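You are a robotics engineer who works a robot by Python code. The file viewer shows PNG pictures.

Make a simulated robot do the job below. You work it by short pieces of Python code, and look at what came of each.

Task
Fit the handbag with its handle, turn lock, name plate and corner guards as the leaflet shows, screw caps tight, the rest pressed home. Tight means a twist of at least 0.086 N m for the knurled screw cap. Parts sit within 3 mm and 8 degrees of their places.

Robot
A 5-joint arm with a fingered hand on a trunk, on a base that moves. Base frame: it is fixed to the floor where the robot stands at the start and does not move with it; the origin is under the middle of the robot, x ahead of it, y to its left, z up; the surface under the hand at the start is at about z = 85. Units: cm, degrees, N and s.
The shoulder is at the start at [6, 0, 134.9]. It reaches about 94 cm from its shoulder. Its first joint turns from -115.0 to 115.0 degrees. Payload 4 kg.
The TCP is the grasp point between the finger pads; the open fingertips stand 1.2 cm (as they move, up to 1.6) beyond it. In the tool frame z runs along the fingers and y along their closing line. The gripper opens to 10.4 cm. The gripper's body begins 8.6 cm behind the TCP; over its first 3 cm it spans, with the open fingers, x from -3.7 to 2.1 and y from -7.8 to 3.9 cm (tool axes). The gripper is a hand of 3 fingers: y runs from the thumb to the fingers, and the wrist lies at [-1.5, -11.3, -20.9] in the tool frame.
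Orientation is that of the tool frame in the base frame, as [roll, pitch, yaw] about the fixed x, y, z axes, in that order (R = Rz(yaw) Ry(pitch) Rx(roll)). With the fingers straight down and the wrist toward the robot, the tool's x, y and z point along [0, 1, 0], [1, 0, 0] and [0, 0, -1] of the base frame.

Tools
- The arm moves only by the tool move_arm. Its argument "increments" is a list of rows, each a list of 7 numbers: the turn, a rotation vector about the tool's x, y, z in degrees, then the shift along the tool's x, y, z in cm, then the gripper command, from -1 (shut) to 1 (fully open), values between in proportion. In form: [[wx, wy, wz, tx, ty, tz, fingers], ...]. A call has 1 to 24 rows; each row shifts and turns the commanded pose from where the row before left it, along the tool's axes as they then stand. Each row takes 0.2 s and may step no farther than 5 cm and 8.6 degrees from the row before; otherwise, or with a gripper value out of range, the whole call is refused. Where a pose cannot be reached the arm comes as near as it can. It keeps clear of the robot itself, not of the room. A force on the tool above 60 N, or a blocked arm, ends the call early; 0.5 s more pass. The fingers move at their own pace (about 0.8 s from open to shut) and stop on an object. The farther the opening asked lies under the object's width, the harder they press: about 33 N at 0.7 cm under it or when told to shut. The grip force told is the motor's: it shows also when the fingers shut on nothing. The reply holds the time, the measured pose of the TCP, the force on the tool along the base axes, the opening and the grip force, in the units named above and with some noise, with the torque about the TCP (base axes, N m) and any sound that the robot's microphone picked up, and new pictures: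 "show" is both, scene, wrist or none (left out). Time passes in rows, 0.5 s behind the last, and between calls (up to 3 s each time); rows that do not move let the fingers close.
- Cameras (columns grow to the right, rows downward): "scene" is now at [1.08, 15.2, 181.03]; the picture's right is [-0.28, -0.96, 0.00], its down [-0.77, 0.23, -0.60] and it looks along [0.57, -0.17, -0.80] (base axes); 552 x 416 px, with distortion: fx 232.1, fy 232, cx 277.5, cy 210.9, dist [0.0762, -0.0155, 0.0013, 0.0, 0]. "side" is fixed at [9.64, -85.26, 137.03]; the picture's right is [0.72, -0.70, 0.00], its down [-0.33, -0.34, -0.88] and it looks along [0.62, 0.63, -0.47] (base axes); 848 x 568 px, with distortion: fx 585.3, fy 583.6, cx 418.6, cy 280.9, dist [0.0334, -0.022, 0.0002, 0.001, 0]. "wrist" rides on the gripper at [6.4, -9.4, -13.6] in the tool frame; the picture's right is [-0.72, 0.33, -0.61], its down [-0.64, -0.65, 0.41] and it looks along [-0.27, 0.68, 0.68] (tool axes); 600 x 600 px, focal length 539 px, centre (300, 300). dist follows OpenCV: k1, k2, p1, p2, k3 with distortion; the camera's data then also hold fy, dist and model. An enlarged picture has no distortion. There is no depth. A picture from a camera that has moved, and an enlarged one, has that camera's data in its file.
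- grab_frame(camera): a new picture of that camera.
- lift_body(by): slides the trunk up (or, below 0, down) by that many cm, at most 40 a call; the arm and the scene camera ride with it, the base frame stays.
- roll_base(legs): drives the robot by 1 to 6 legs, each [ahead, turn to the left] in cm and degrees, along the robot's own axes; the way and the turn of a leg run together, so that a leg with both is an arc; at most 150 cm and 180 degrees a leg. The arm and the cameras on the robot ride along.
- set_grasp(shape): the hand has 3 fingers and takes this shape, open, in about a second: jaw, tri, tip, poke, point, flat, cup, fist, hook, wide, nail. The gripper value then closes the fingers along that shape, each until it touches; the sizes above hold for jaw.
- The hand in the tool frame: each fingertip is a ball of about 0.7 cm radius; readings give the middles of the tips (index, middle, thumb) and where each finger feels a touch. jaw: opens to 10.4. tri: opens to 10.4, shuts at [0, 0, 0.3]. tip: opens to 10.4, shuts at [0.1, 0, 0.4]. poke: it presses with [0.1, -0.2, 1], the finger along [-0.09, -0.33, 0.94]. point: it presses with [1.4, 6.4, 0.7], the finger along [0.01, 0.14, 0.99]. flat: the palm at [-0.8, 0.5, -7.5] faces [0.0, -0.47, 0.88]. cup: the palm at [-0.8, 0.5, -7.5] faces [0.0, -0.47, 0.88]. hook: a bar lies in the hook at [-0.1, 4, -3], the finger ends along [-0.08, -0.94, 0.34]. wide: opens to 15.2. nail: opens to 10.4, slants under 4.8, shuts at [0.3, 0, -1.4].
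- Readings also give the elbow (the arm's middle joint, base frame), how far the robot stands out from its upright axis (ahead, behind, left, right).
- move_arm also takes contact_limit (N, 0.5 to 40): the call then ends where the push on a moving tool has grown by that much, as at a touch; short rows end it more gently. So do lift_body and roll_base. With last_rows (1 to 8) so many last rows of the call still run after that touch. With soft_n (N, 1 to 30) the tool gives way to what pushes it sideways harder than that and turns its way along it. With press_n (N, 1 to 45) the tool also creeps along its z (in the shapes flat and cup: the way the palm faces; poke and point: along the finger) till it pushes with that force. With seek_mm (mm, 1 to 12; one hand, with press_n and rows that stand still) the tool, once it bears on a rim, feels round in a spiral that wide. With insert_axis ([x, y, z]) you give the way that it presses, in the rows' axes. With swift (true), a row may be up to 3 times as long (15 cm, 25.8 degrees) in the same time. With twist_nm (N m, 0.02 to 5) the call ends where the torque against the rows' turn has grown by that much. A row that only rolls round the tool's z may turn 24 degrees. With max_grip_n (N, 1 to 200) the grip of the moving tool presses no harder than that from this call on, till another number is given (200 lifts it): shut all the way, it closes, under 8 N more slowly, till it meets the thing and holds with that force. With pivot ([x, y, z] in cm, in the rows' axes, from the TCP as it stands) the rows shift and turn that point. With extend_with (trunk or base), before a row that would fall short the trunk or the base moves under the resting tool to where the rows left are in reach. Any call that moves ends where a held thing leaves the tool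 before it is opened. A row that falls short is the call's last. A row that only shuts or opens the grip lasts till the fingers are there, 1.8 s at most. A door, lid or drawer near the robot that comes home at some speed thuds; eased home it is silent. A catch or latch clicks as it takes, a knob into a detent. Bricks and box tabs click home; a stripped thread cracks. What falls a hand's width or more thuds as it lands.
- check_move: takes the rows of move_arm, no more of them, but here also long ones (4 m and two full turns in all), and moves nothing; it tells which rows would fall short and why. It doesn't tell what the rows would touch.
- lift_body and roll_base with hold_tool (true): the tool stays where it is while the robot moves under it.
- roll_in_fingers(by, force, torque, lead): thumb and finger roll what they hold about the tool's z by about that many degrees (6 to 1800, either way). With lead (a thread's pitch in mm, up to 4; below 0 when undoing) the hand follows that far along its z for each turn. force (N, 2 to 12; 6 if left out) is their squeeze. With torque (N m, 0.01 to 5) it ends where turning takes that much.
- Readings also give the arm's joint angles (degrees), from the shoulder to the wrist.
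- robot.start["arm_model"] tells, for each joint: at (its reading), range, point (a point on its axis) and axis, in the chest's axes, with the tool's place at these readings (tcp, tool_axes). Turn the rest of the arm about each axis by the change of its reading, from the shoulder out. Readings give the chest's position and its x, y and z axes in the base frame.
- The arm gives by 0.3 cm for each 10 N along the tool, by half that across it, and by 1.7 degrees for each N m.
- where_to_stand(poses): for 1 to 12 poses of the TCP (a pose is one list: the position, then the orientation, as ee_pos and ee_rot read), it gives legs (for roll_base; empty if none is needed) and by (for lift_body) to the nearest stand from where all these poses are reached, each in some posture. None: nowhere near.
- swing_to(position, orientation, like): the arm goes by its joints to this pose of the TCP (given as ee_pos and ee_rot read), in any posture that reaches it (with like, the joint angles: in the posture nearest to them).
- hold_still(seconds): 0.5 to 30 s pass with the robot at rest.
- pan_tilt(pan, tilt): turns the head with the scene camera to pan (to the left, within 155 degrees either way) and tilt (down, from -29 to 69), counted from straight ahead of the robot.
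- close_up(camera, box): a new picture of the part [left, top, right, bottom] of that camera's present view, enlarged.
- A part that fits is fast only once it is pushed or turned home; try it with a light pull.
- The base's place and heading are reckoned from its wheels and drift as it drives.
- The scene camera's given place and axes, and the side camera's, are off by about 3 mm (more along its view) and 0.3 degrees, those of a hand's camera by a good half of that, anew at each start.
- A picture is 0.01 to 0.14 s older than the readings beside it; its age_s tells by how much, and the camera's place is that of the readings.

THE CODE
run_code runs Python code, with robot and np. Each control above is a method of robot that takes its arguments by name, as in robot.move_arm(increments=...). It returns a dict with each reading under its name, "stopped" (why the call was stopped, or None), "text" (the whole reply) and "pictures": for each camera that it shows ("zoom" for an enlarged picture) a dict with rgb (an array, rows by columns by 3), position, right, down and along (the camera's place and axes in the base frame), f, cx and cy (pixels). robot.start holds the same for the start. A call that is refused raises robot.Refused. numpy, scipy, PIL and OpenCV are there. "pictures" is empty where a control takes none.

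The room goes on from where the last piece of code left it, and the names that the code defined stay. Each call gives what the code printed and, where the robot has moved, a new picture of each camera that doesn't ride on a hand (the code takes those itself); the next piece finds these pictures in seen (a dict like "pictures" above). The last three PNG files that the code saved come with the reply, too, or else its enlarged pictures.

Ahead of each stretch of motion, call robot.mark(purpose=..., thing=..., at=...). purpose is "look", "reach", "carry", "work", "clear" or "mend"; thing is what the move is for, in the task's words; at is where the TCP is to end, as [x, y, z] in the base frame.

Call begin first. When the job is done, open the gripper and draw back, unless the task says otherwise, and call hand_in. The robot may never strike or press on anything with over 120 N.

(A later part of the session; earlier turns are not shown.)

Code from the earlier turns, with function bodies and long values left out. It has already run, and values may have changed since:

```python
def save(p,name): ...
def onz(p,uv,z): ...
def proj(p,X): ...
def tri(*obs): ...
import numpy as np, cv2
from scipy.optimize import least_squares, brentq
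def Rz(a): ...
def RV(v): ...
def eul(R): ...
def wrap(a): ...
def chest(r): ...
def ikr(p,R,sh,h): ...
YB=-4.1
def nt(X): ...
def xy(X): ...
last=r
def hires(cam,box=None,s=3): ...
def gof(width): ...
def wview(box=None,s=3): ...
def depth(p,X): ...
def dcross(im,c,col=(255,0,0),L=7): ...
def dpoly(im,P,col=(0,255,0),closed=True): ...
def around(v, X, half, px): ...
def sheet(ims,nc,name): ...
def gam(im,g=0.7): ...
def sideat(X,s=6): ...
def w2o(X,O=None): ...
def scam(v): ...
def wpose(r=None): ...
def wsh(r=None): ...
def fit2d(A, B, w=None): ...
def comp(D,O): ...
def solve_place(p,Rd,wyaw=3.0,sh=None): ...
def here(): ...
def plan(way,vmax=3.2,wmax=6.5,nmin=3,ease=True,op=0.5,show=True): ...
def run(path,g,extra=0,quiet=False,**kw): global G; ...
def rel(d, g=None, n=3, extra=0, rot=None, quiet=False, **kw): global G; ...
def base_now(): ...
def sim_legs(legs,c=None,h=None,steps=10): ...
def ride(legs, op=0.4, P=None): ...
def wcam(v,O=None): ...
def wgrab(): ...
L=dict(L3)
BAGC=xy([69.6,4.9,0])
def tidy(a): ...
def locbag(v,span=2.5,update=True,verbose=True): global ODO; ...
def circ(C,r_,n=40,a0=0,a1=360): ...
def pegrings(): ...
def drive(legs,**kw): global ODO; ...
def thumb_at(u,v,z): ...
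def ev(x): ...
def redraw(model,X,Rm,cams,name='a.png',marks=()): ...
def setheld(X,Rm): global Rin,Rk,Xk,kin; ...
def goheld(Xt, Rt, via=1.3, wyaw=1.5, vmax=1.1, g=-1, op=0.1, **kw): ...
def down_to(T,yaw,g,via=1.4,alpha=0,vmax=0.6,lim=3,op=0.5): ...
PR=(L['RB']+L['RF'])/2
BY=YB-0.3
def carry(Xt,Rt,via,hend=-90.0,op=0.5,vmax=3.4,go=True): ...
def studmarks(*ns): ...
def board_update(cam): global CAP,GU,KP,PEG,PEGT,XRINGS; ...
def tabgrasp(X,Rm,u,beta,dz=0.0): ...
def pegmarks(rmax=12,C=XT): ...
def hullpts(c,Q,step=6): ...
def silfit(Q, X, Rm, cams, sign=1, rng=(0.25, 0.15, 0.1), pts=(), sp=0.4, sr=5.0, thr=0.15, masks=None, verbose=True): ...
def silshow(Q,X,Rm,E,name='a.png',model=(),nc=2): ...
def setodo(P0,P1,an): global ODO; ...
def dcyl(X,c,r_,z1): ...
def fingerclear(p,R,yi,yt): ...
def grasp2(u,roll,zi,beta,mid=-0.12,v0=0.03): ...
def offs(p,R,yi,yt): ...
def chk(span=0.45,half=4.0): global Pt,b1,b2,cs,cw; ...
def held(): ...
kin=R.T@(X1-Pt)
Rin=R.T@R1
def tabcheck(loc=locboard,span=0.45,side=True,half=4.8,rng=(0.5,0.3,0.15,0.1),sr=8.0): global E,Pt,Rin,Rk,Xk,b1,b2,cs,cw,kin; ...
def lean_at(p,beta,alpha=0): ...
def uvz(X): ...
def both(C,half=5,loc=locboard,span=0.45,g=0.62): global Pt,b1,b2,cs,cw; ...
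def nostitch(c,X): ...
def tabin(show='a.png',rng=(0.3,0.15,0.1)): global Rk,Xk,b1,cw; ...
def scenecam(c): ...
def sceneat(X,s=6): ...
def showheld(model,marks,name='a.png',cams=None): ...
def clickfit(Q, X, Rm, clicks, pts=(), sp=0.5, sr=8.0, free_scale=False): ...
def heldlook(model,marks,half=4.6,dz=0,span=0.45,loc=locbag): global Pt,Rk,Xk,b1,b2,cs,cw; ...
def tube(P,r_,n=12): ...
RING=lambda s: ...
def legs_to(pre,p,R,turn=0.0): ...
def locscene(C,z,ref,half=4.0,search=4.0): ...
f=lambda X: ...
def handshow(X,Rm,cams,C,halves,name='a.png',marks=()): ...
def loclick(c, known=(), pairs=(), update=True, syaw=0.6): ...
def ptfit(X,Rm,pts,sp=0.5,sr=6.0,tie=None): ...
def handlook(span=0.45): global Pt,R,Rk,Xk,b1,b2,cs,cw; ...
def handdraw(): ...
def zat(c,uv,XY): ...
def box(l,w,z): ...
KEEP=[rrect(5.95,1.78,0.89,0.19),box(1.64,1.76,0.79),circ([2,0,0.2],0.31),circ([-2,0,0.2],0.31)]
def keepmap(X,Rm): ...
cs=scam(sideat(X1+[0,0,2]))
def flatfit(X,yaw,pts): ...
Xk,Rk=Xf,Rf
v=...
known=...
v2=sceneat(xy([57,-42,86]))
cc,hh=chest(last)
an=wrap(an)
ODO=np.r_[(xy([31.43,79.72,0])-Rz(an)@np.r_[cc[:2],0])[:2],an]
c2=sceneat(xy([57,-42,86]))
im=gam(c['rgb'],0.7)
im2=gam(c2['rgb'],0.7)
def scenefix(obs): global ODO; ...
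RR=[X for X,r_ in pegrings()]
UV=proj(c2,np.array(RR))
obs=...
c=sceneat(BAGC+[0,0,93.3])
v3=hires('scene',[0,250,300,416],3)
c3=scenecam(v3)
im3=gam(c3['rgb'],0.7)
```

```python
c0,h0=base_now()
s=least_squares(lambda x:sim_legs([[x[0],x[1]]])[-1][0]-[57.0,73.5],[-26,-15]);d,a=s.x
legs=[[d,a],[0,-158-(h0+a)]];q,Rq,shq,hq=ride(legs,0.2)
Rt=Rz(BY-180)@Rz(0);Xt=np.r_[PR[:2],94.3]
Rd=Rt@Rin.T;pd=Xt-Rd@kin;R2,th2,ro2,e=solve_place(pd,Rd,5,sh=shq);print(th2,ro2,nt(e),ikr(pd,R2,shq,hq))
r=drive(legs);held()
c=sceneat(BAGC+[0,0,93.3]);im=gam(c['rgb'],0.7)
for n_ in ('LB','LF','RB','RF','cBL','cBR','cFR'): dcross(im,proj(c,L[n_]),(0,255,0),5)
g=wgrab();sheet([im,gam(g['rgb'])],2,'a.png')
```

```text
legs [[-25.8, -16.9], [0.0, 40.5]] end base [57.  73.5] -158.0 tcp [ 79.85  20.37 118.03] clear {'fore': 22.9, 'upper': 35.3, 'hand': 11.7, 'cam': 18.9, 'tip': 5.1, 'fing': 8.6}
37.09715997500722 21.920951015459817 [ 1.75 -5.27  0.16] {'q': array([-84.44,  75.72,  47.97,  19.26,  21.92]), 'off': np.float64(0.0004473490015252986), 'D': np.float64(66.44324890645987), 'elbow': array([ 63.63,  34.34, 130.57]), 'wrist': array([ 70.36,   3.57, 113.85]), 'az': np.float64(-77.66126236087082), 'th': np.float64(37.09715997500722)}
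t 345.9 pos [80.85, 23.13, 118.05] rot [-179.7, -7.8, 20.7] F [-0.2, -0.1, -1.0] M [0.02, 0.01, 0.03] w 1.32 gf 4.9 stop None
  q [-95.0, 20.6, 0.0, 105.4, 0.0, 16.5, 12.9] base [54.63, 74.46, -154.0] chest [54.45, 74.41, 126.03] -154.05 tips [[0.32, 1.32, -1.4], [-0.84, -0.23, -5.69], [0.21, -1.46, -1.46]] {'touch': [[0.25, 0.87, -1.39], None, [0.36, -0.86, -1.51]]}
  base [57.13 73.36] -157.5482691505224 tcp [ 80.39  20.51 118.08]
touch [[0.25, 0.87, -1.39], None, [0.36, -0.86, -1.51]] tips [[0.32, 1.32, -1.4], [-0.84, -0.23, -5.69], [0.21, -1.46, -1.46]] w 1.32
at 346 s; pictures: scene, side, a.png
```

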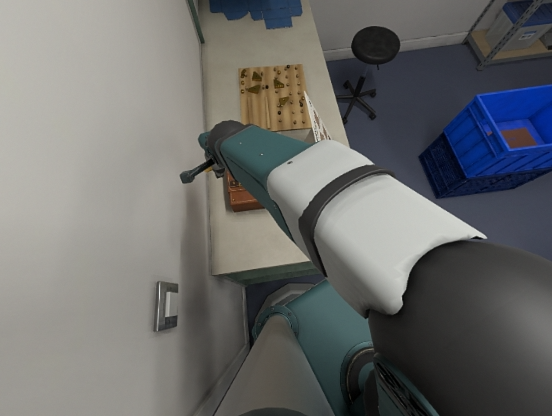

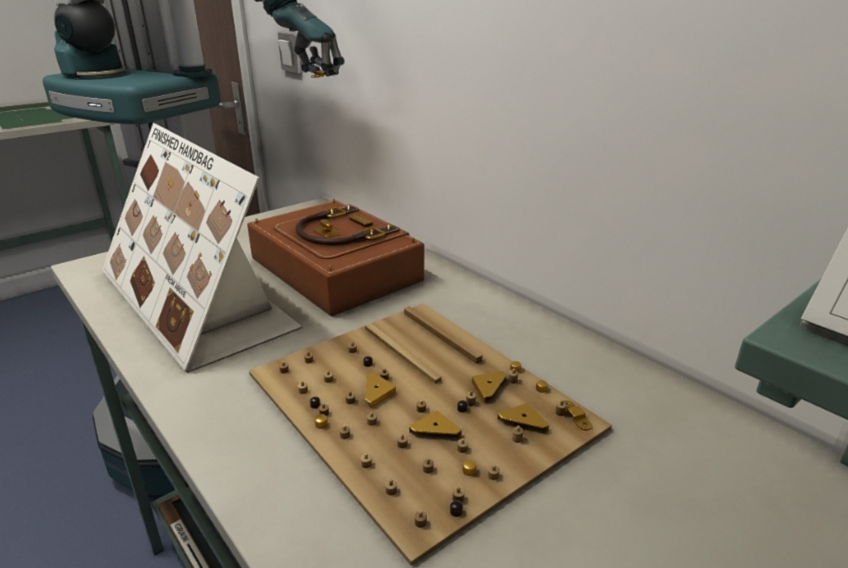

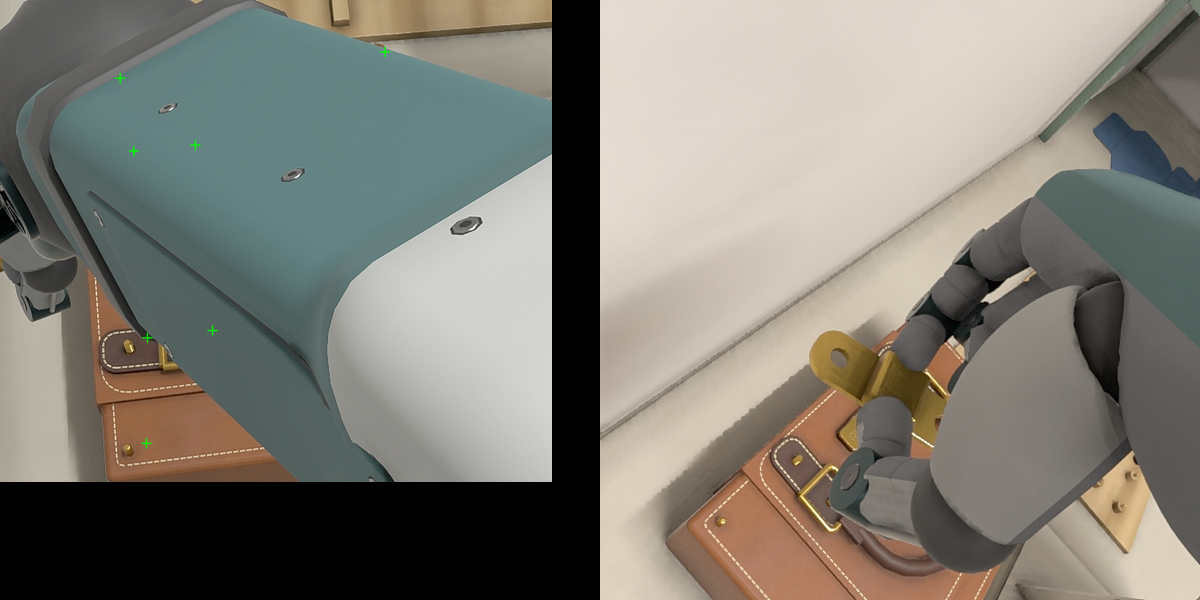

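```python
v=wview();cw,Pt=locbag(v,2.5);print(nt(wpose()[0]),base_now())
im=gam(cw['rgb'],0.7)
for n_ in ('LB','LF','RB','RF','cBL','cBR','cFR'): dcross(im,proj(cw,L[n_]),(0,255,0),12)
save(cv2.resize(im,(900,900),interpolation=cv2.INTER_AREA),'b.png')
sh,h=wsh();Xt=np.r_[PR[:2],97.5]
Rd=Rt@Rin.T;pd=Xt-Rd@kin;R2,th2,ro2,e=solve_place(pd,Rd,5);pd=Xt-R2@kin;print(th2,ro2,nt(e),ikr(pd,R2,sh,h))
path=plan([(pd+xy([0.6,3,5]),th2,ro2),(pd,th2,ro2)],vmax=3.2,op=0.2)
```

```text
locbag n 91 of 162 rms 0.015 shift [-1.38 -0.73  0.05] rot [ 0.04 -0.06 -0.7 ]
[ 79.01  19.79 118.08] (array([56.4 , 72.91]), np.float64(-158.24700225772702))
37.017227254453196 22.567262880004826 [ 1.94 -5.62  0.17] {'q': array([-85.3 ,  70.92,  52.2 ,  19.9 ,  22.63]), 'off': np.float64(-0.047280116825391), 'D': np.float64(65.60771320822961), 'elbow': array([ 63.22,  34.39, 133.45]), 'wrist': array([ 70.31,   3.53, 117.04]), 'az': np.float64(-77.05191334767699), 'th': np.float64(37.01720138544635)}
rows 12 clear {'fore': 15.0, 'upper': 19.0, 'hand': 17.1, 'cam': 25.0, 'tip': 26.6, 'fing': 23.6} qmin [-94.  22.  52.  16.  14.  49.] qmax [-85.3  70.9 103.8  19.9  22.6  65.6]
at 346 s; pictures: b.png
```

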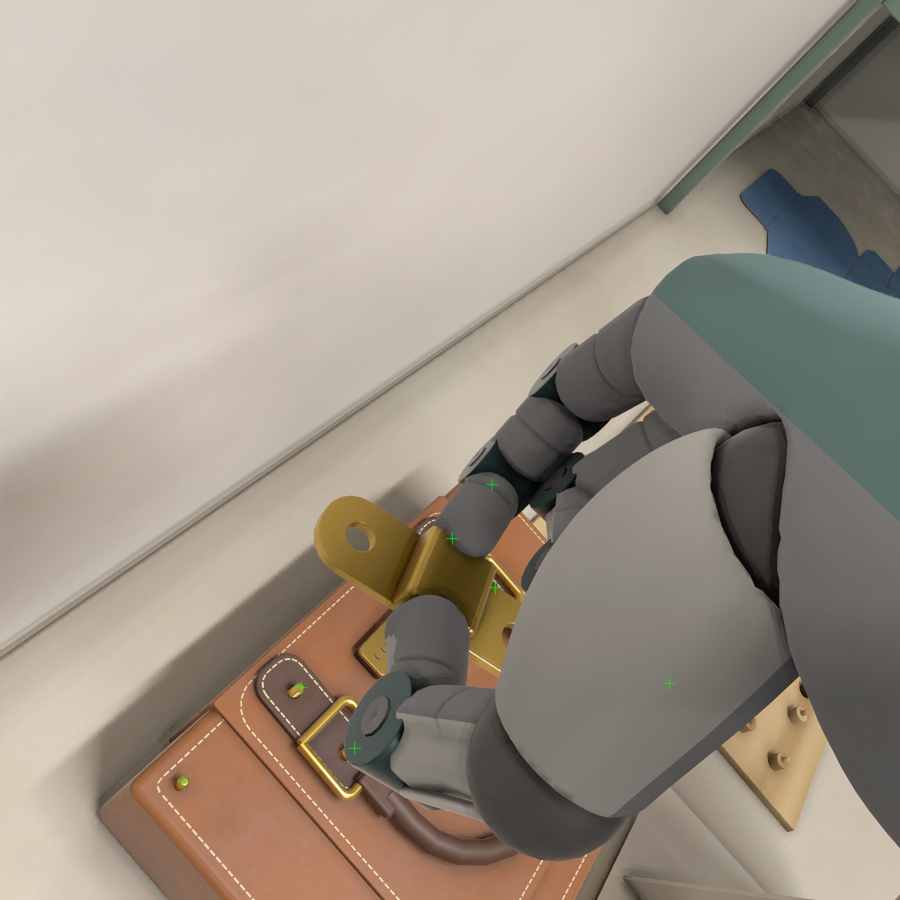

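```python
r=run(path,-1,extra=1);held()
heldlook(KEEP,studmarks('RB','RF'),5,-1.2,span=0.8)
```

```text
t 349.0 pos [79.56, 1.03, 96.54] rot [-178.0, -13.5, 3.0] F [0.3, 0.0, -0.5] M [0.01, 0.0, 0.02] w 1.25 gf 5.0 stop None
  q [-85.3, 71.2, 0.0, 52.3, 0.0, 19.4, 22.6] base [54.63, 74.46, -154.1] chest [54.42, 74.38, 126.03] -154.06 tips [[0.32, 1.32, -1.4], [-0.84, -0.23, -5.69], [0.27, -1.47, -1.41]] {'touch': [[0.3, 0.86, -1.43], None, [0.37, -0.91, -1.46]], "joints allow a turn about the tool's z of": [0.0, 0.0]}
  nt [76.04 -2.15 96.57] err [ 0.02  0.   -0.07] rot err [-0.11 -0.07  0.03]
touch [[0.3, 0.86, -1.43], None, [0.37, -0.91, -1.46]] tips [[0.32, 1.32, -1.4], [-0.84, -0.23, -5.69], [0.27, -1.47, -1.41]] w 1.25
locbag n 50 of 88 rms 0.017 shift [0.06 0.12 0.04] rot [ 0.03  0.03 -0.08]
part at [76.03 -1.86 97.47] [ -1.86   5.7  179.8 ]
at 349 s; pictures: scene, side, a.png
```

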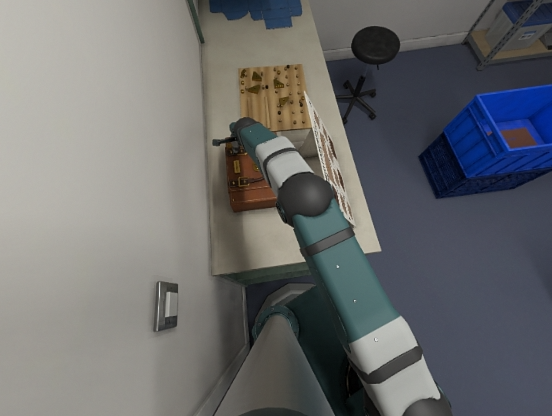

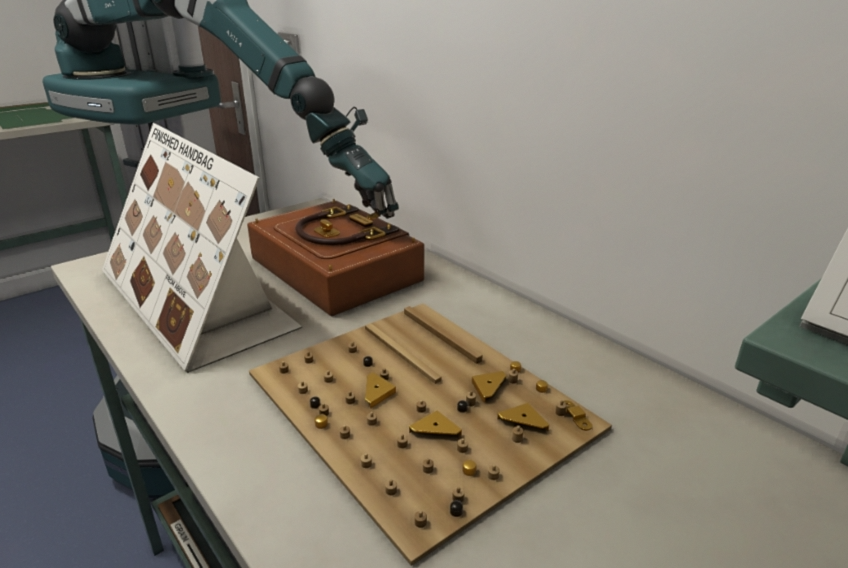

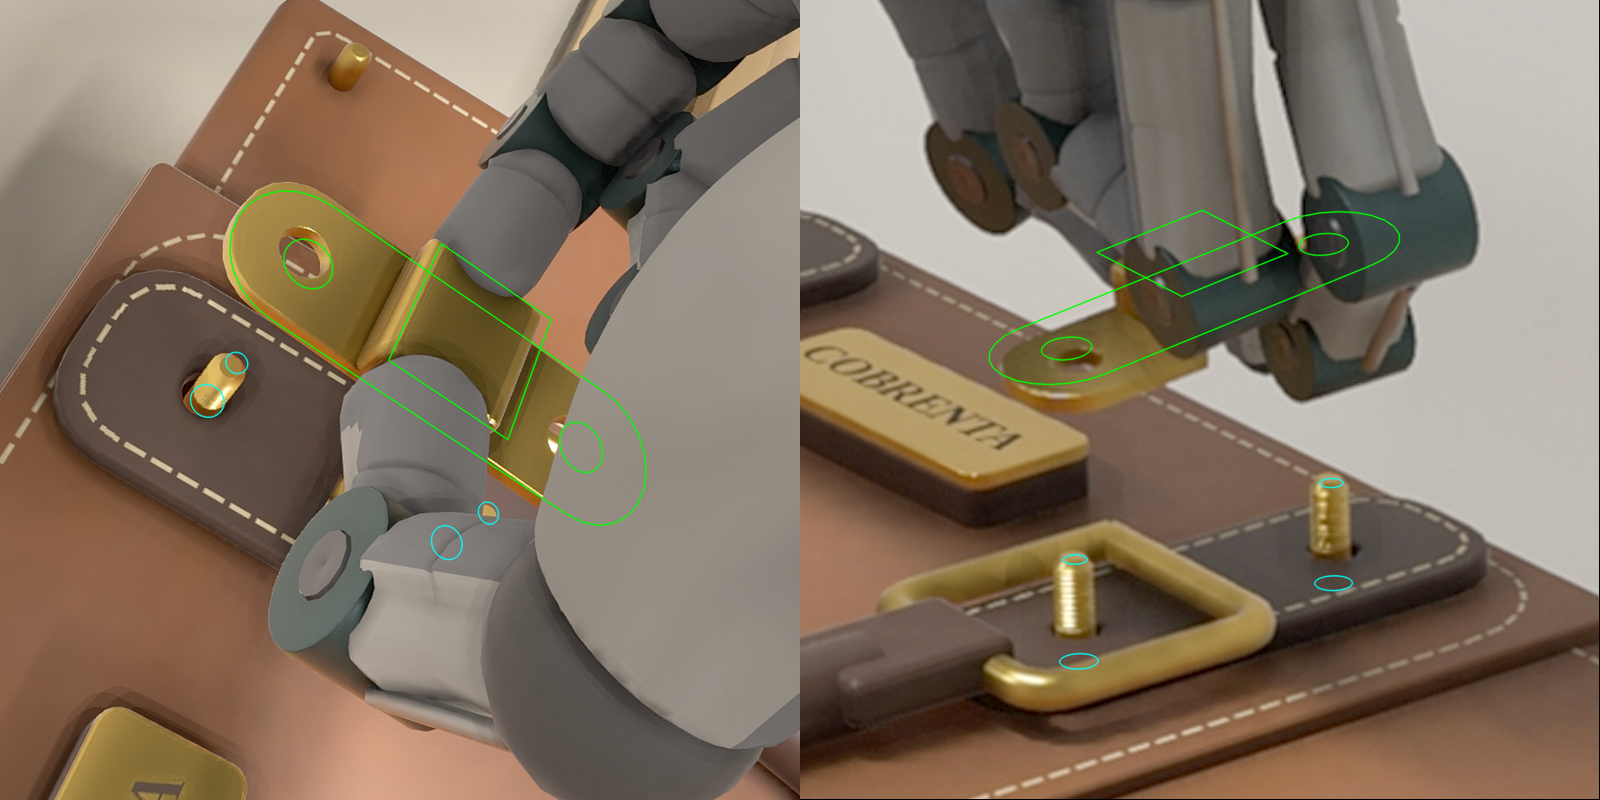

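```python
cw6=None
def zoomw(C,half,px=800):
    # sharp wrist crop with the fix of the last look
    c0=wcam(wgrab());uv=proj(cw,C);k=cw['f']/c0['f']
    uv=(uv-[cw['cx'],cw['cy']])/k+[c0['cx'],c0['cy']];m=half*c0['f']/depth(cw,C)
    z=hires('wrist',[uv[0]-m,uv[1]-m,uv[0]+m,uv[1]+m],5);o=dict(cw);o.update(rgb=z['rgb'],f=z['f'],cx=z['cx'],cy=z['cy'])
    return around(o,C,(half,half),px)
b1=zoomw(Xk+[0,0,0.2],3.0);b2=around(cs,Xk+[0,0,0.2],(3.0,3.0),800)
sheet([gam(b1['rgb'],0.62),gam(b2['rgb'],0.62)],2,'a.png');print([k.mean(0).round(2) for k in KEEP])
```

```text
[array([-0.  , -0.  ,  0.19]), array([0.  , 0.  , 0.79]), array([ 2.01, -0.  ,  0.2 ]), array([-1.99, -0.  ,  0.2 ])]
at 349 s; pictures: a.png
```

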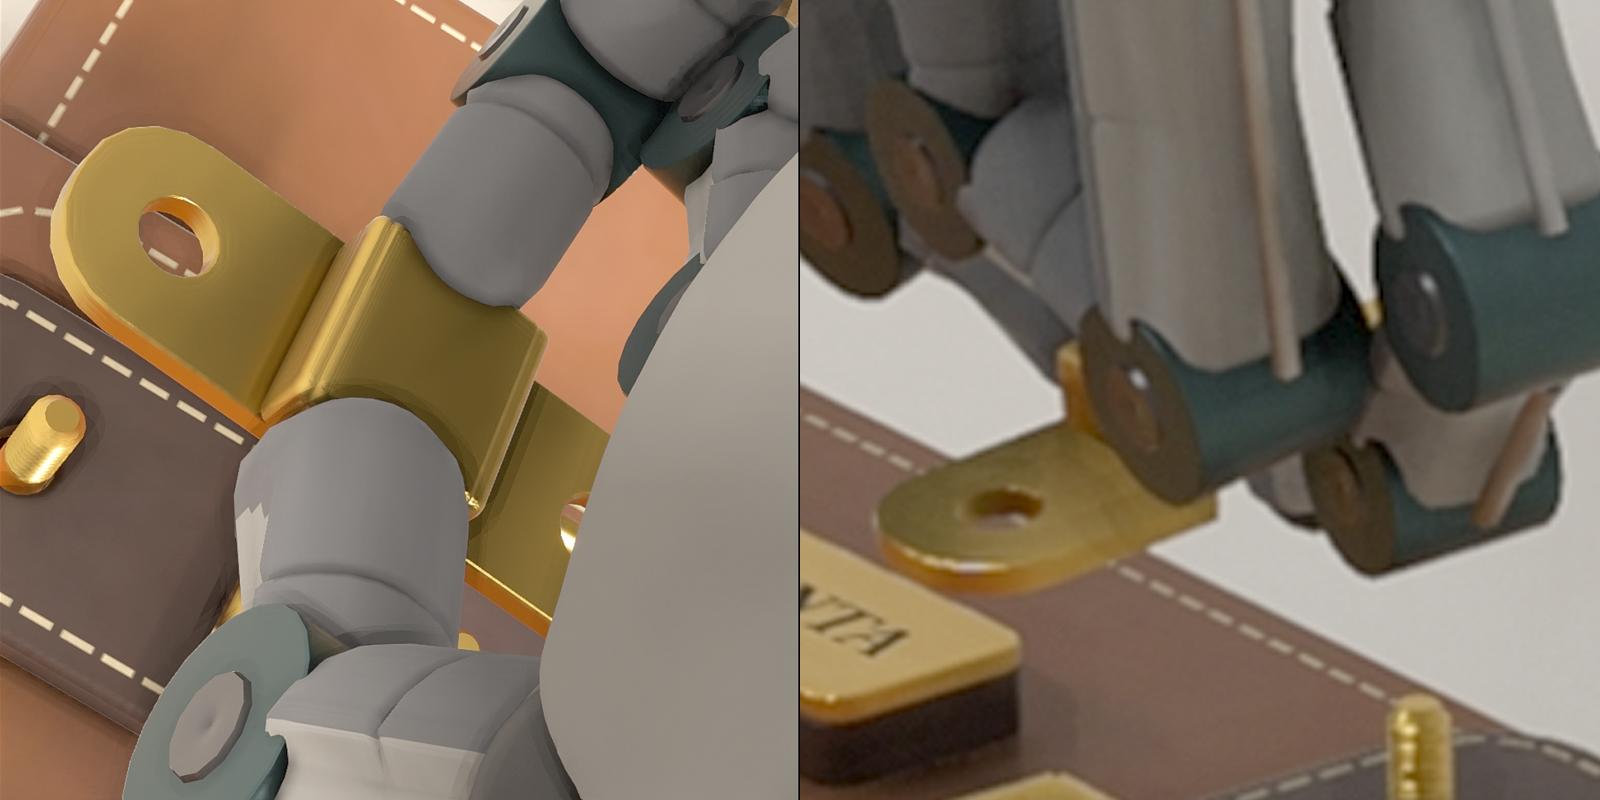

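```python
KM=list(KEEP)+[KEEP[0]*[1,1,0],np.array([[0.62,0.89,0]])]
def fitpart(model,X,Rm,clicks,sp=0.4,sr=5.0,verbose=True):
    def res(x):
        M=RV(x[3:])@Rm;out=[]
        for c,k,pts in clicks:
            Q=model[k]@M.T+X+x[:3];P=proj(c,Q);sc=depth(c,X)/c['f']
            for uv in pts:
                uv=np.array([uv[0]%800,uv[1]],float)
                if len(P)==1: out+=list((P[0]-uv)*sc/0.025);continue
                A=P;B=np.roll(P,-1,0);d=B-A;t=np.clip(((uv-A)*d).sum(1)/np.maximum((d*d).sum(1),1e-9),0,1);e=A+t[:,None]*d-uv;i=np.argmin((e*e).sum(1))
                out.append(np.linalg.norm(e[i])*np.sign(d[i,0]*e[i,1]-d[i,1]*e[i,0])*sc/0.025)
        return np.r_[out,x[:3]/sp,x[3:]/sr]
    s=least_squares(res,np.zeros(6),loss='soft_l1',diff_step=1e-4);x=s.x
    if verbose: print('fit shift',nt(x[:3]),'rot',nt(x[3:]),'rms cm',(np.sqrt(np.mean(s.fun[:-6]**2))*0.025).round(3),'-> at',nt(X+x[:3]),'euler',eul(RV(x[3:])@Rm)-[0,0,YB])
    return X+x[:3],RV(x[3:])@Rm
cl=[(b1,0,[(215,150),(280,196),(335,234),(545,386),(603,427),(165,128),(125,130)]),(b1,4,[(80,312),(150,360),(245,430),(470,587),(540,632),(52,240)]),
(b1,3,[(139,228),(172,196),(219,245),(190,277)]),(b1,2,[(561,515),(585,492),(570,550)]),
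(b2,2,[(165,507),(203,488),(243,500),(205,525)]),(b2,0,[(150,455),(220,432),(78,515)]),(b2,4,[(130,585),(200,593),(300,565),(410,520)]),(b2,5,[(417,518)])]
X_,R_=ptfit(Xk,Rk,[(b1,(-2,0,0.2),(179,237)),(b1,(2,0,0.2),(596,530)),(b2,(2,0,0.2),(204,506)),(b2,(0.62,0.89,0),(417,518)),(b1,(0.82,0.89,0.79),(545,333))])
X_,R_=fitpart(KM,X_,R_,cl)
redraw(KM,X_,R_,(b1,b2),marks=studmarks('RB','RF'))
print('holes',nt(X_+R_@[2,0,0]),nt(X_+R_@[-2,0,0]),'tips in keeper',[(R_.T@(Pt+wpose()[1]@np.array(f)-X_)).round(2) for f in last['fingertips']])
print('RB seen',nt(onz(b1,(62,413),94.70)),nt(tri((b1,(62,413)),(b2,(620,703)))[0]))
```

```text
ptfit res [-0.02  0.01 -0.    0.02 -0.02  0.    0.04 -0.    0.03 -0.01] -> at [76.12 -1.97 97.33] euler [ -6.39   5.69 178.34]
fit shift [-0.   -0.02 -0.  ] rot [-2.8  -0.06 -0.27] rms cm 0.022 -> at [76.12 -1.99 97.32] euler [ -3.58   5.83 178.35]
holes [74.13 -1.93 97.12] [78.11 -2.05 97.53] tips in keeper [array([-0.05,  1.36,  0.76]), array([ 1.68, -0.28,  4.82]), array([ 0.03, -1.43,  0.69])]
RB seen [77.99 -1.94 94.7 ] [77.99 -1.92 94.73]
at 349 s; pictures: a.png
```

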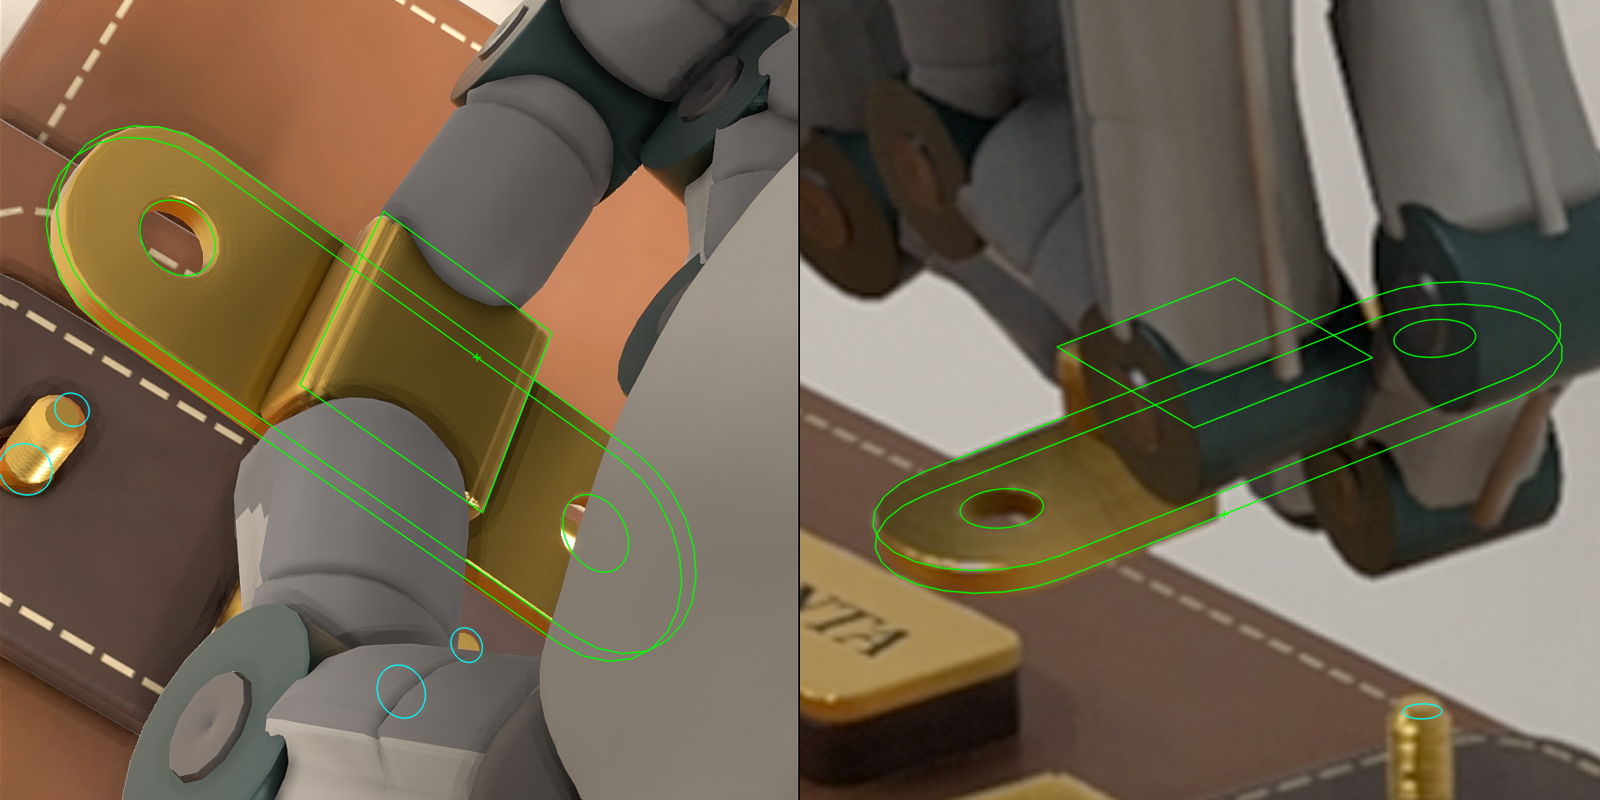

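```python
setheld(X_,R_)
SO=xy([0.05,0.075,0]);Rt=Rz(YB+179.3)
r=goheld(np.r_[(PR+SO)[:2],95.2],Rt,via=0,wyaw=6,vmax=0.8,contact_limit=2.0)
def smarks(*ns): return [m+SO for m in studmarks(*ns)]
heldlook(KM[:5],smarks('RB','RF'),3.4,0,span=0.45)
b1=zoomw(Xk,3.4);showheld(KM[:5],smarks('RB','RF'));print('holes',nt(Xk+Rk@[2,0,0]),nt(Xk+Rk@[-2,0,0]))
```

```text
left over (n,t,z deg) [ 1.93 -5.58  0.13]
rows 4 clear {'fore': 14.0, 'upper': 18.2, 'hand': 16.5, 'cam': 24.9, 'tip': 29.5, 'fing': 24.1} qmin [-85.  71.  53.  16.  21.  65.] qmax [-85.3  72.6  53.2  18.9  22.4  65.5]
t 351.4 pos [79.39, 1.02, 94.54] rot [-179.6, -13.0, 4.1] F [0.5, 1.2, 0.7] M [0.02, -0.03, -0.02] w 1.3 gf 5.2 stop None
  q [-85.2, 72.7, 0.0, 53.1, 0.0, 15.7, 21.3] base [54.63, 74.46, -154.1] chest [54.42, 74.37, 126.03] -154.06 tips [[0.32, 1.32, -1.4], [-0.84, -0.23, -5.69], [0.27, -1.47, -1.41]] {'touch': [[0.37, 0.87, -1.34], None, [0.36, -0.94, -1.55]], "joints allow a turn about the tool's z of": [0.0, 0.0]}
  nt [75.91 -2.03 94.64] err [-0.06 -0.08  0.19] rot err [ 0.01  0.12 -0.03]
locbag n 52 of 87 rms 0.017 shift [ 0.01 -0.06  0.02] rot [0.03 0.02 0.12]
part at [75.95 -2.04 95.36] [ -2.     5.44 179.47]
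holes [73.96 -2.02 95.17] [77.94 -2.06 95.55]
at 351 s; pictures: scene, side, a.png
```

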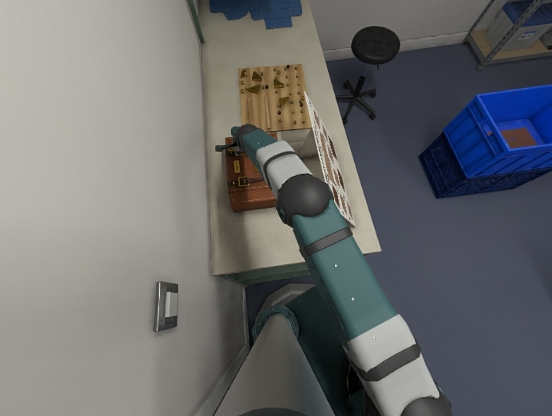

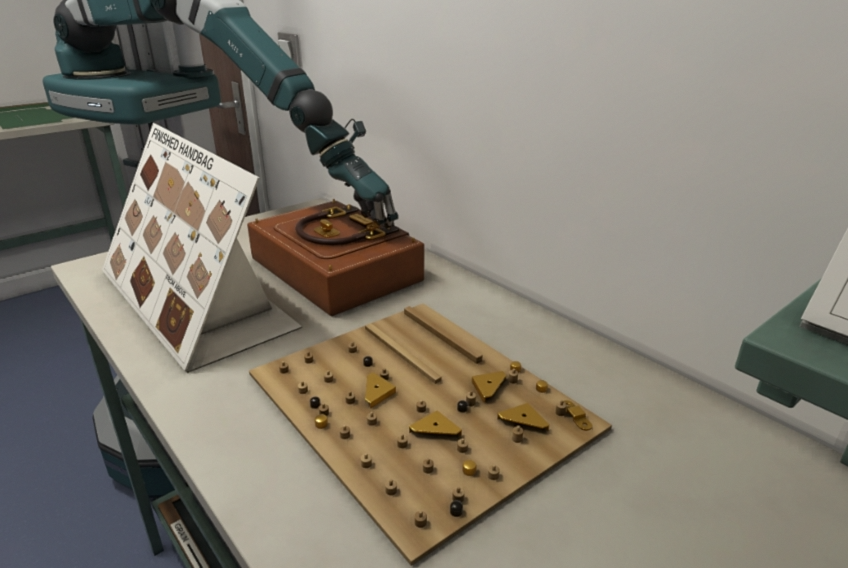

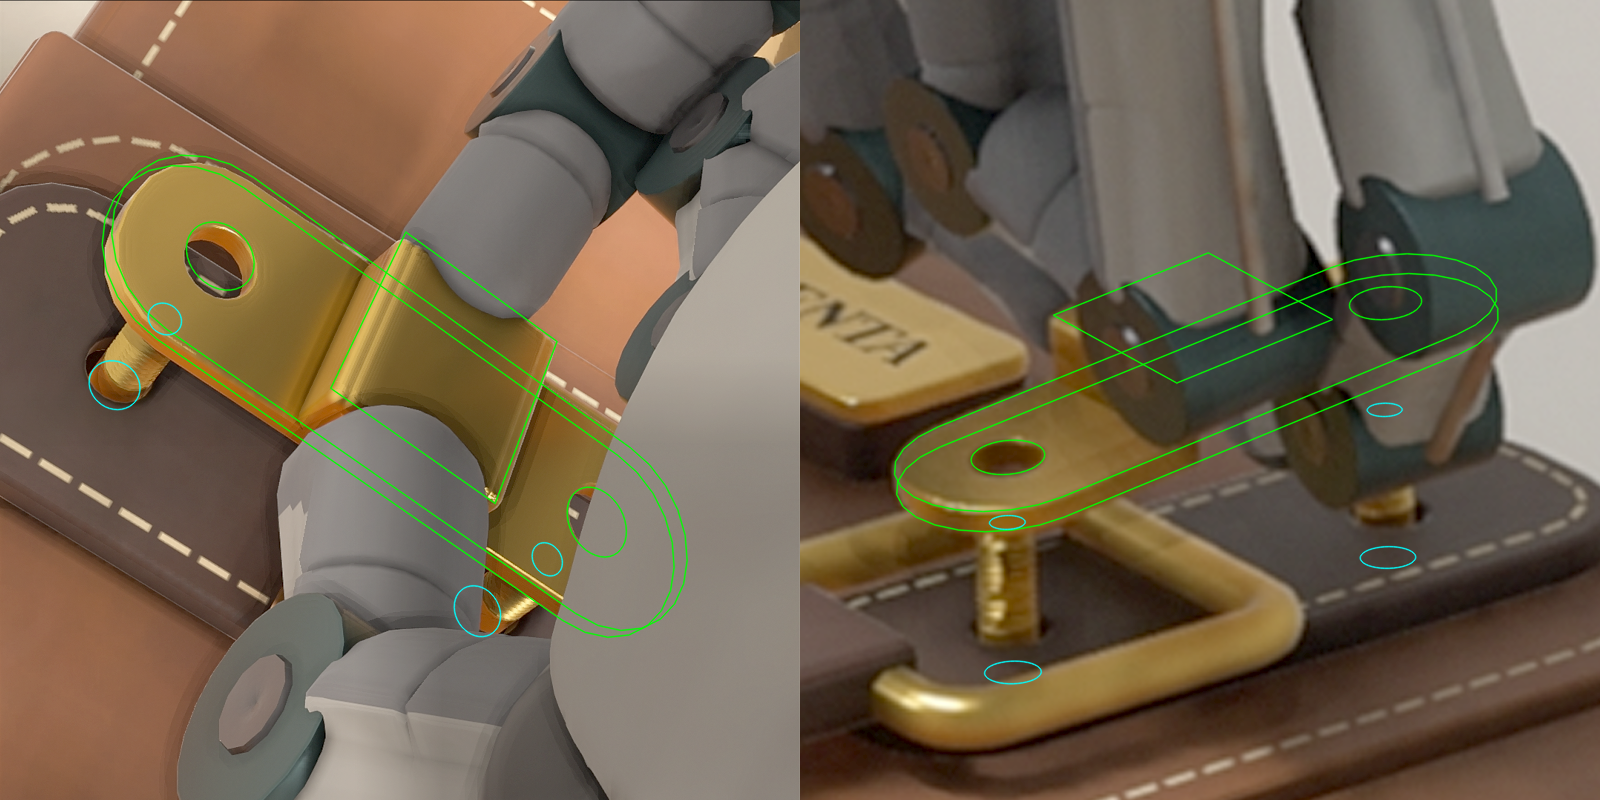

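```python
r=run(plan([(wpose()[0]+xy([0.05,0.13,-0.25]),*here()[1:]),(wpose()[0]+xy([0.05,0.13,-0.72]),*here()[1:])],vmax=0.25,nmin=4,op=0.2,show=False),-1,extra=1,contact_limit=1.5)
heldlook(KM[:5],smarks('RB','RF'),3.4,0,span=0.45)
b1=zoomw(Xk,3.4);showheld(KM[:5],smarks('RB','RF'));print('holes',nt(Xk+Rk@[2,0,0]),nt(Xk+Rk@[-2,0,0]))
```

```text
t 352.6 pos [79.42, 1.14, 93.83] rot [-179.5, -13.1, 4.3] F [0.4, 0.4, -0.1] M [-0.01, 0.02, 0.01] w 1.3 gf 4.8 stop None
  q [-85.3, 73.6, 0.0, 52.8, 0.0, 15.1, 21.3] base [54.63, 74.46, -154.1] chest [54.42, 74.37, 126.03] -154.06 tips [[0.32, 1.32, -1.4], [-0.84, -0.23, -5.69], [0.27, -1.47, -1.41]] {'touch': [[0.33, 0.89, -1.38], None, [0.24, -0.87, -1.5]], "joints allow a turn about the tool's z of": [0.0, 0.0]}
  nt [75.99 -1.97 93.86] err [ 0.02 -0.01 -0.06] rot err [0.02 0.03 0.06]
locbag n 50 of 84 rms 0.018 shift [-0.07  0.01  0.05] rot [ 0.03  0.03 -0.13]
part at [75.94 -1.91 94.62] [ -2.04   5.48 179.48]
holes [73.95 -1.89 94.43] [77.94 -1.92 94.81]
at 353 s; pictures: scene, side, a.png
```

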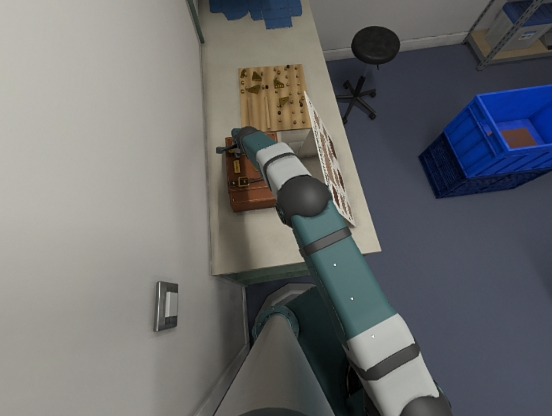

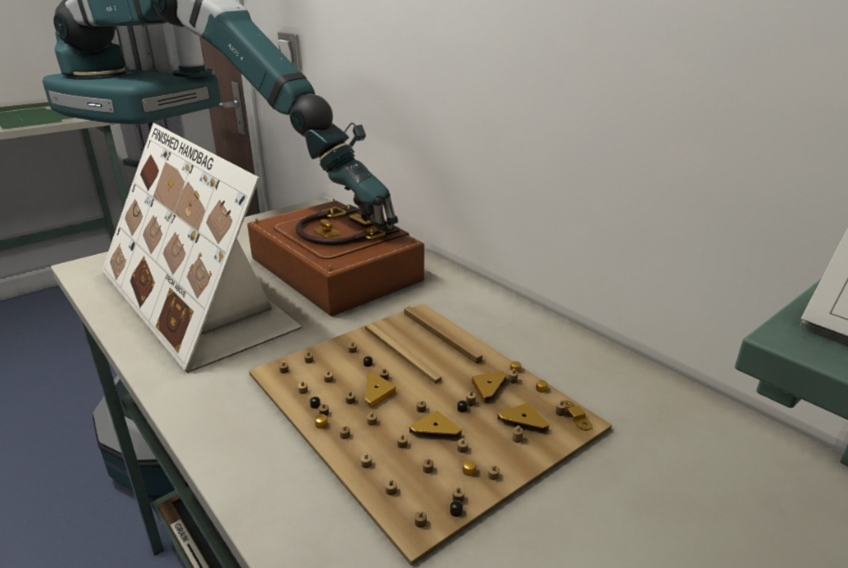

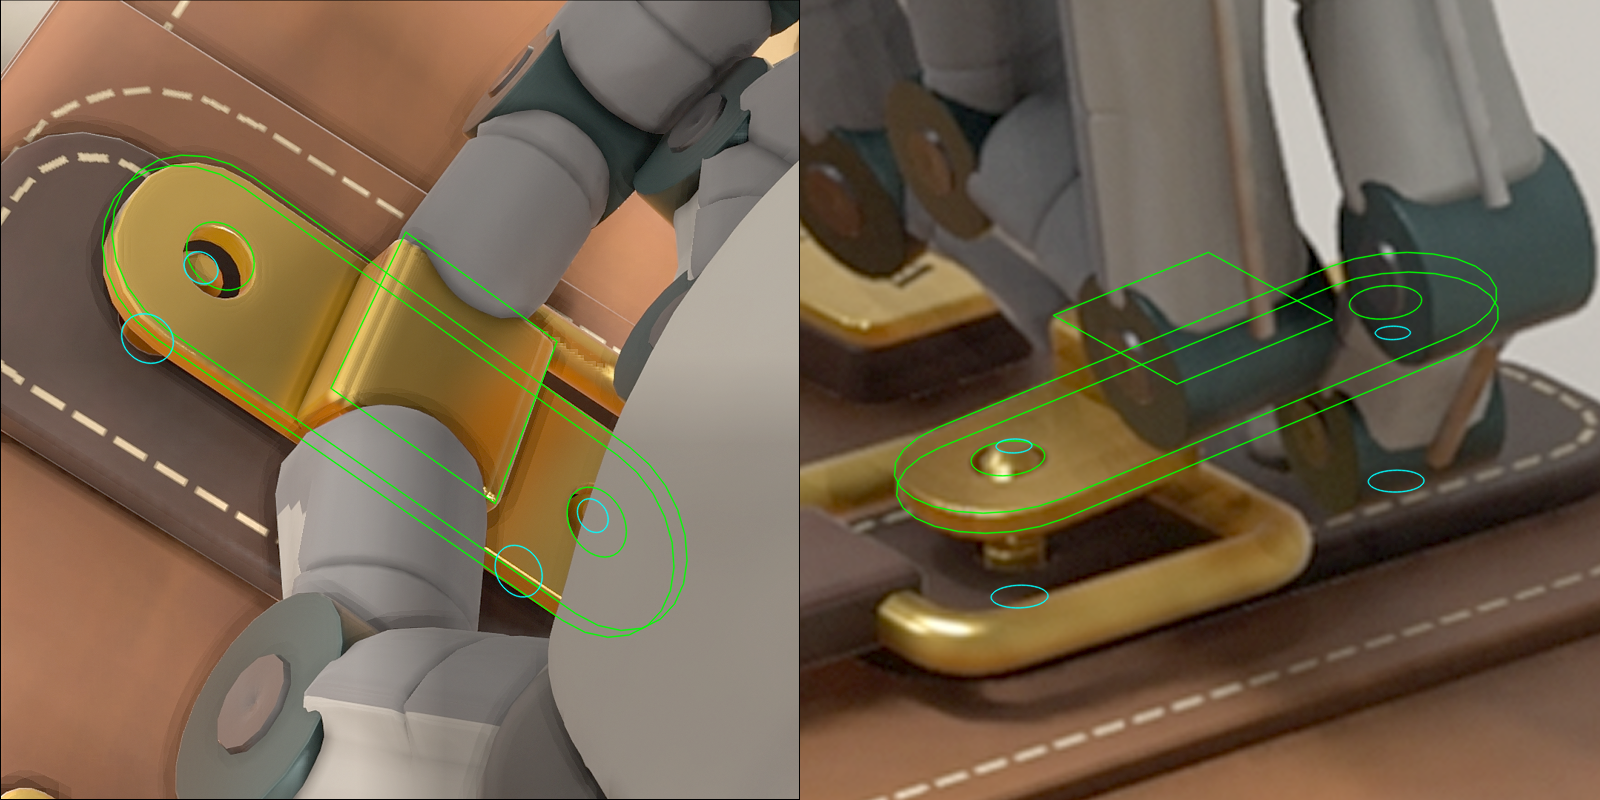

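```python
r=rel([0.03,0,-0.6],n=5,contact_limit=1.5)
heldlook(KM[:5],smarks('RB','RF'),3.4,0,span=0.45)
b1=zoomw(Xk,3.4);showheld(KM[:5],smarks('RB','RF'));print('holes',nt(Xk+Rk@[2,0,0]),nt(Xk+Rk@[-2,0,0]))
```

```text
t 354.1 pos [79.35, 1.06, 93.51] rot [-179.7, -13.2, 4.3] F [-0.1, -0.5, 1.7] M [0.0, 0.03, -0.02] w 1.31 gf 4.8 stop stopped in row 5: the force on the tool changed by as much as was asked; the commanded pose now lies on the row's line, as far along as the tool got
  q [-85.3, 74.1, 0.0, 52.3, 0.0, 15.0, 21.3] base [54.63, 74.46, -154.1] chest [54.42, 74.39, 126.03] -154.06 tips [[0.32, 1.32, -1.4], [-0.84, -0.23, -5.69], [0.27, -1.47, -1.41]] {'touch': [[0.17, 0.96, -1.27], None, [0.24, -1.01, -1.55]], "joints allow a turn about the tool's z of": [0.0, 0.0], 'stopped in row 5': "the force on the tool changed by as much as was asked; the commanded pose now lies on the row's line, as far along as the tool got"}
  nt [75.89 -2.03 93.56] stop stopped in row 5: the force on the tool changed by as much as was aske
locbag n 45 of 76 rms 0.017 shift [ 0.07  0.03 -0.01] rot [0.04 0.01 0.08]
part at [75.99 -1.94 94.26] [ -1.91   5.54 179.56]
holes [74.   -1.93 94.07] [77.98 -1.96 94.45]
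at 354 s; pictures: scene, side, a.png
```

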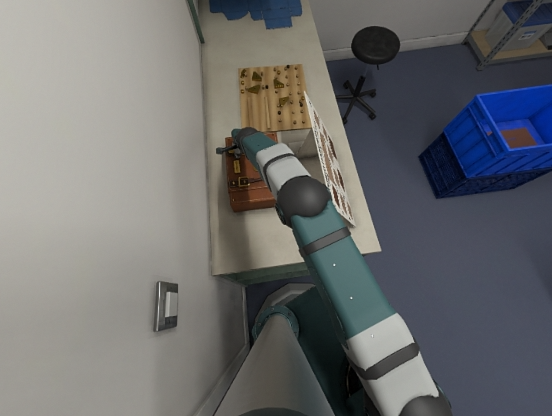

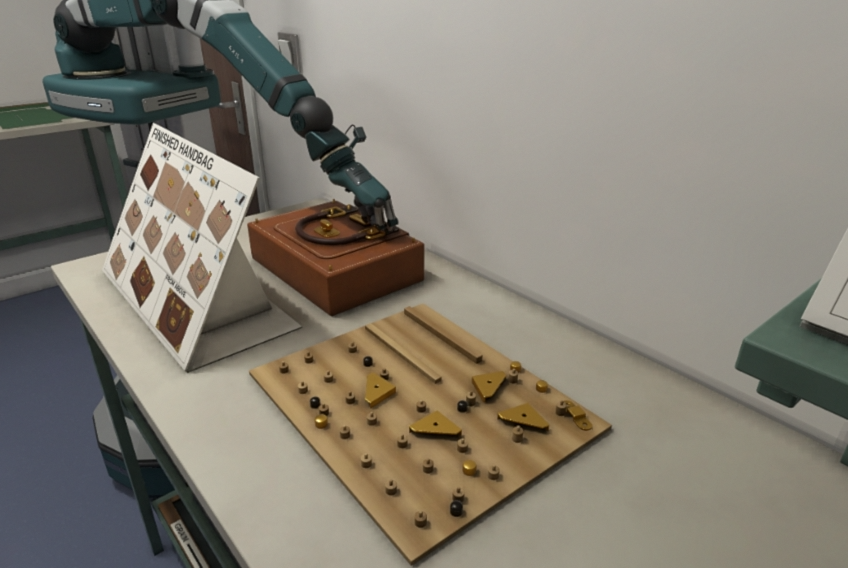

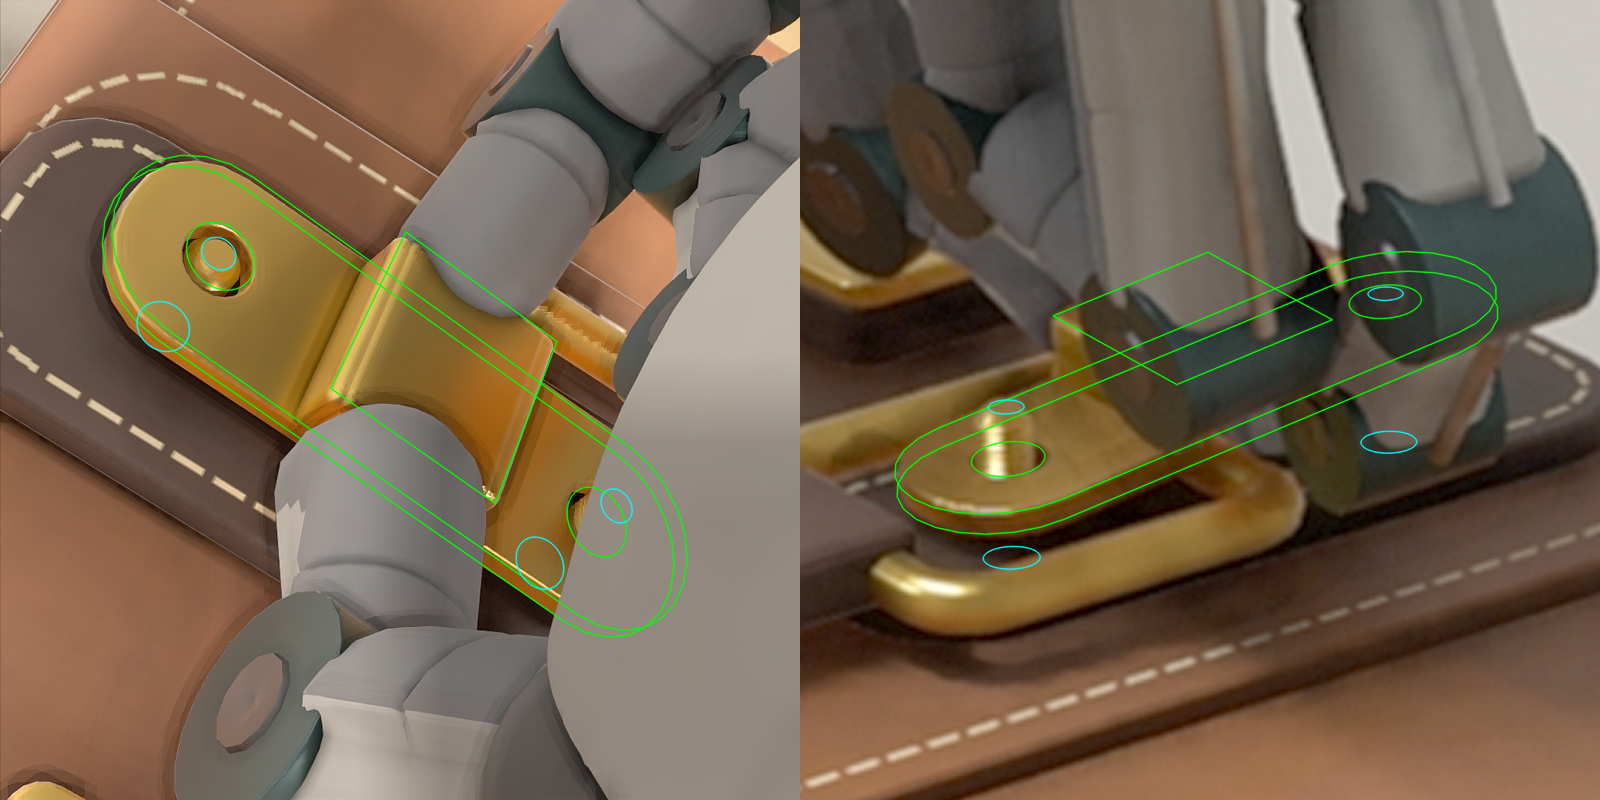

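```python
robot.mark(purpose='clear',thing='first keeper',at=[round(float(x),1) for x in w2o(wpose()[0]+[0,0,3])])
r=rel([0,0,0.07],g=gof(2.7),n=1,extra=2,quiet=True)
r=rel([0,0,2.6],n=4)
v=wview();cw,Pt=locbag(v,0.45);cs=scam(sideat(PR));Xk=np.r_[(PR+SO)[:2],93.76];Rk=Rt
b1=zoomw(Xk,4.5);b2=around(cs,Xk,(4.5,4.5),800);showheld(KM[:5],smarks('RB','RF'))
```

```text
nt [75.97 -1.88 93.67] stop None
t 356.8 pos [79.45, 1.3, 96.19] rot [-179.5, -13.2, 4.3] F [0.5, -0.1, 0.2] M [0.03, 0.0, -0.02] w 2.74 gf 0.0 stop None
  q [-85.3, 70.3, 0.0, 55.1, 0.0, 16.1, 21.3] base [54.63, 74.46, -154.1] chest [54.42, 74.38, 126.03] -154.06 tips [[0.25, 2.15, -1.38], [-0.89, -0.39, -4.71], [0.24, -2.24, -1.48]] {"joints allow a turn about the tool's z of": [0.0, 0.0]}
  nt [75.99 -1.8  96.27] stop None
locbag n 68 of 111 rms 0.015 shift [-0.01 -0.02 -0.02] rot [ 0.04  0.   -0.08]
at 357 s; pictures: scene, side, a.png
```

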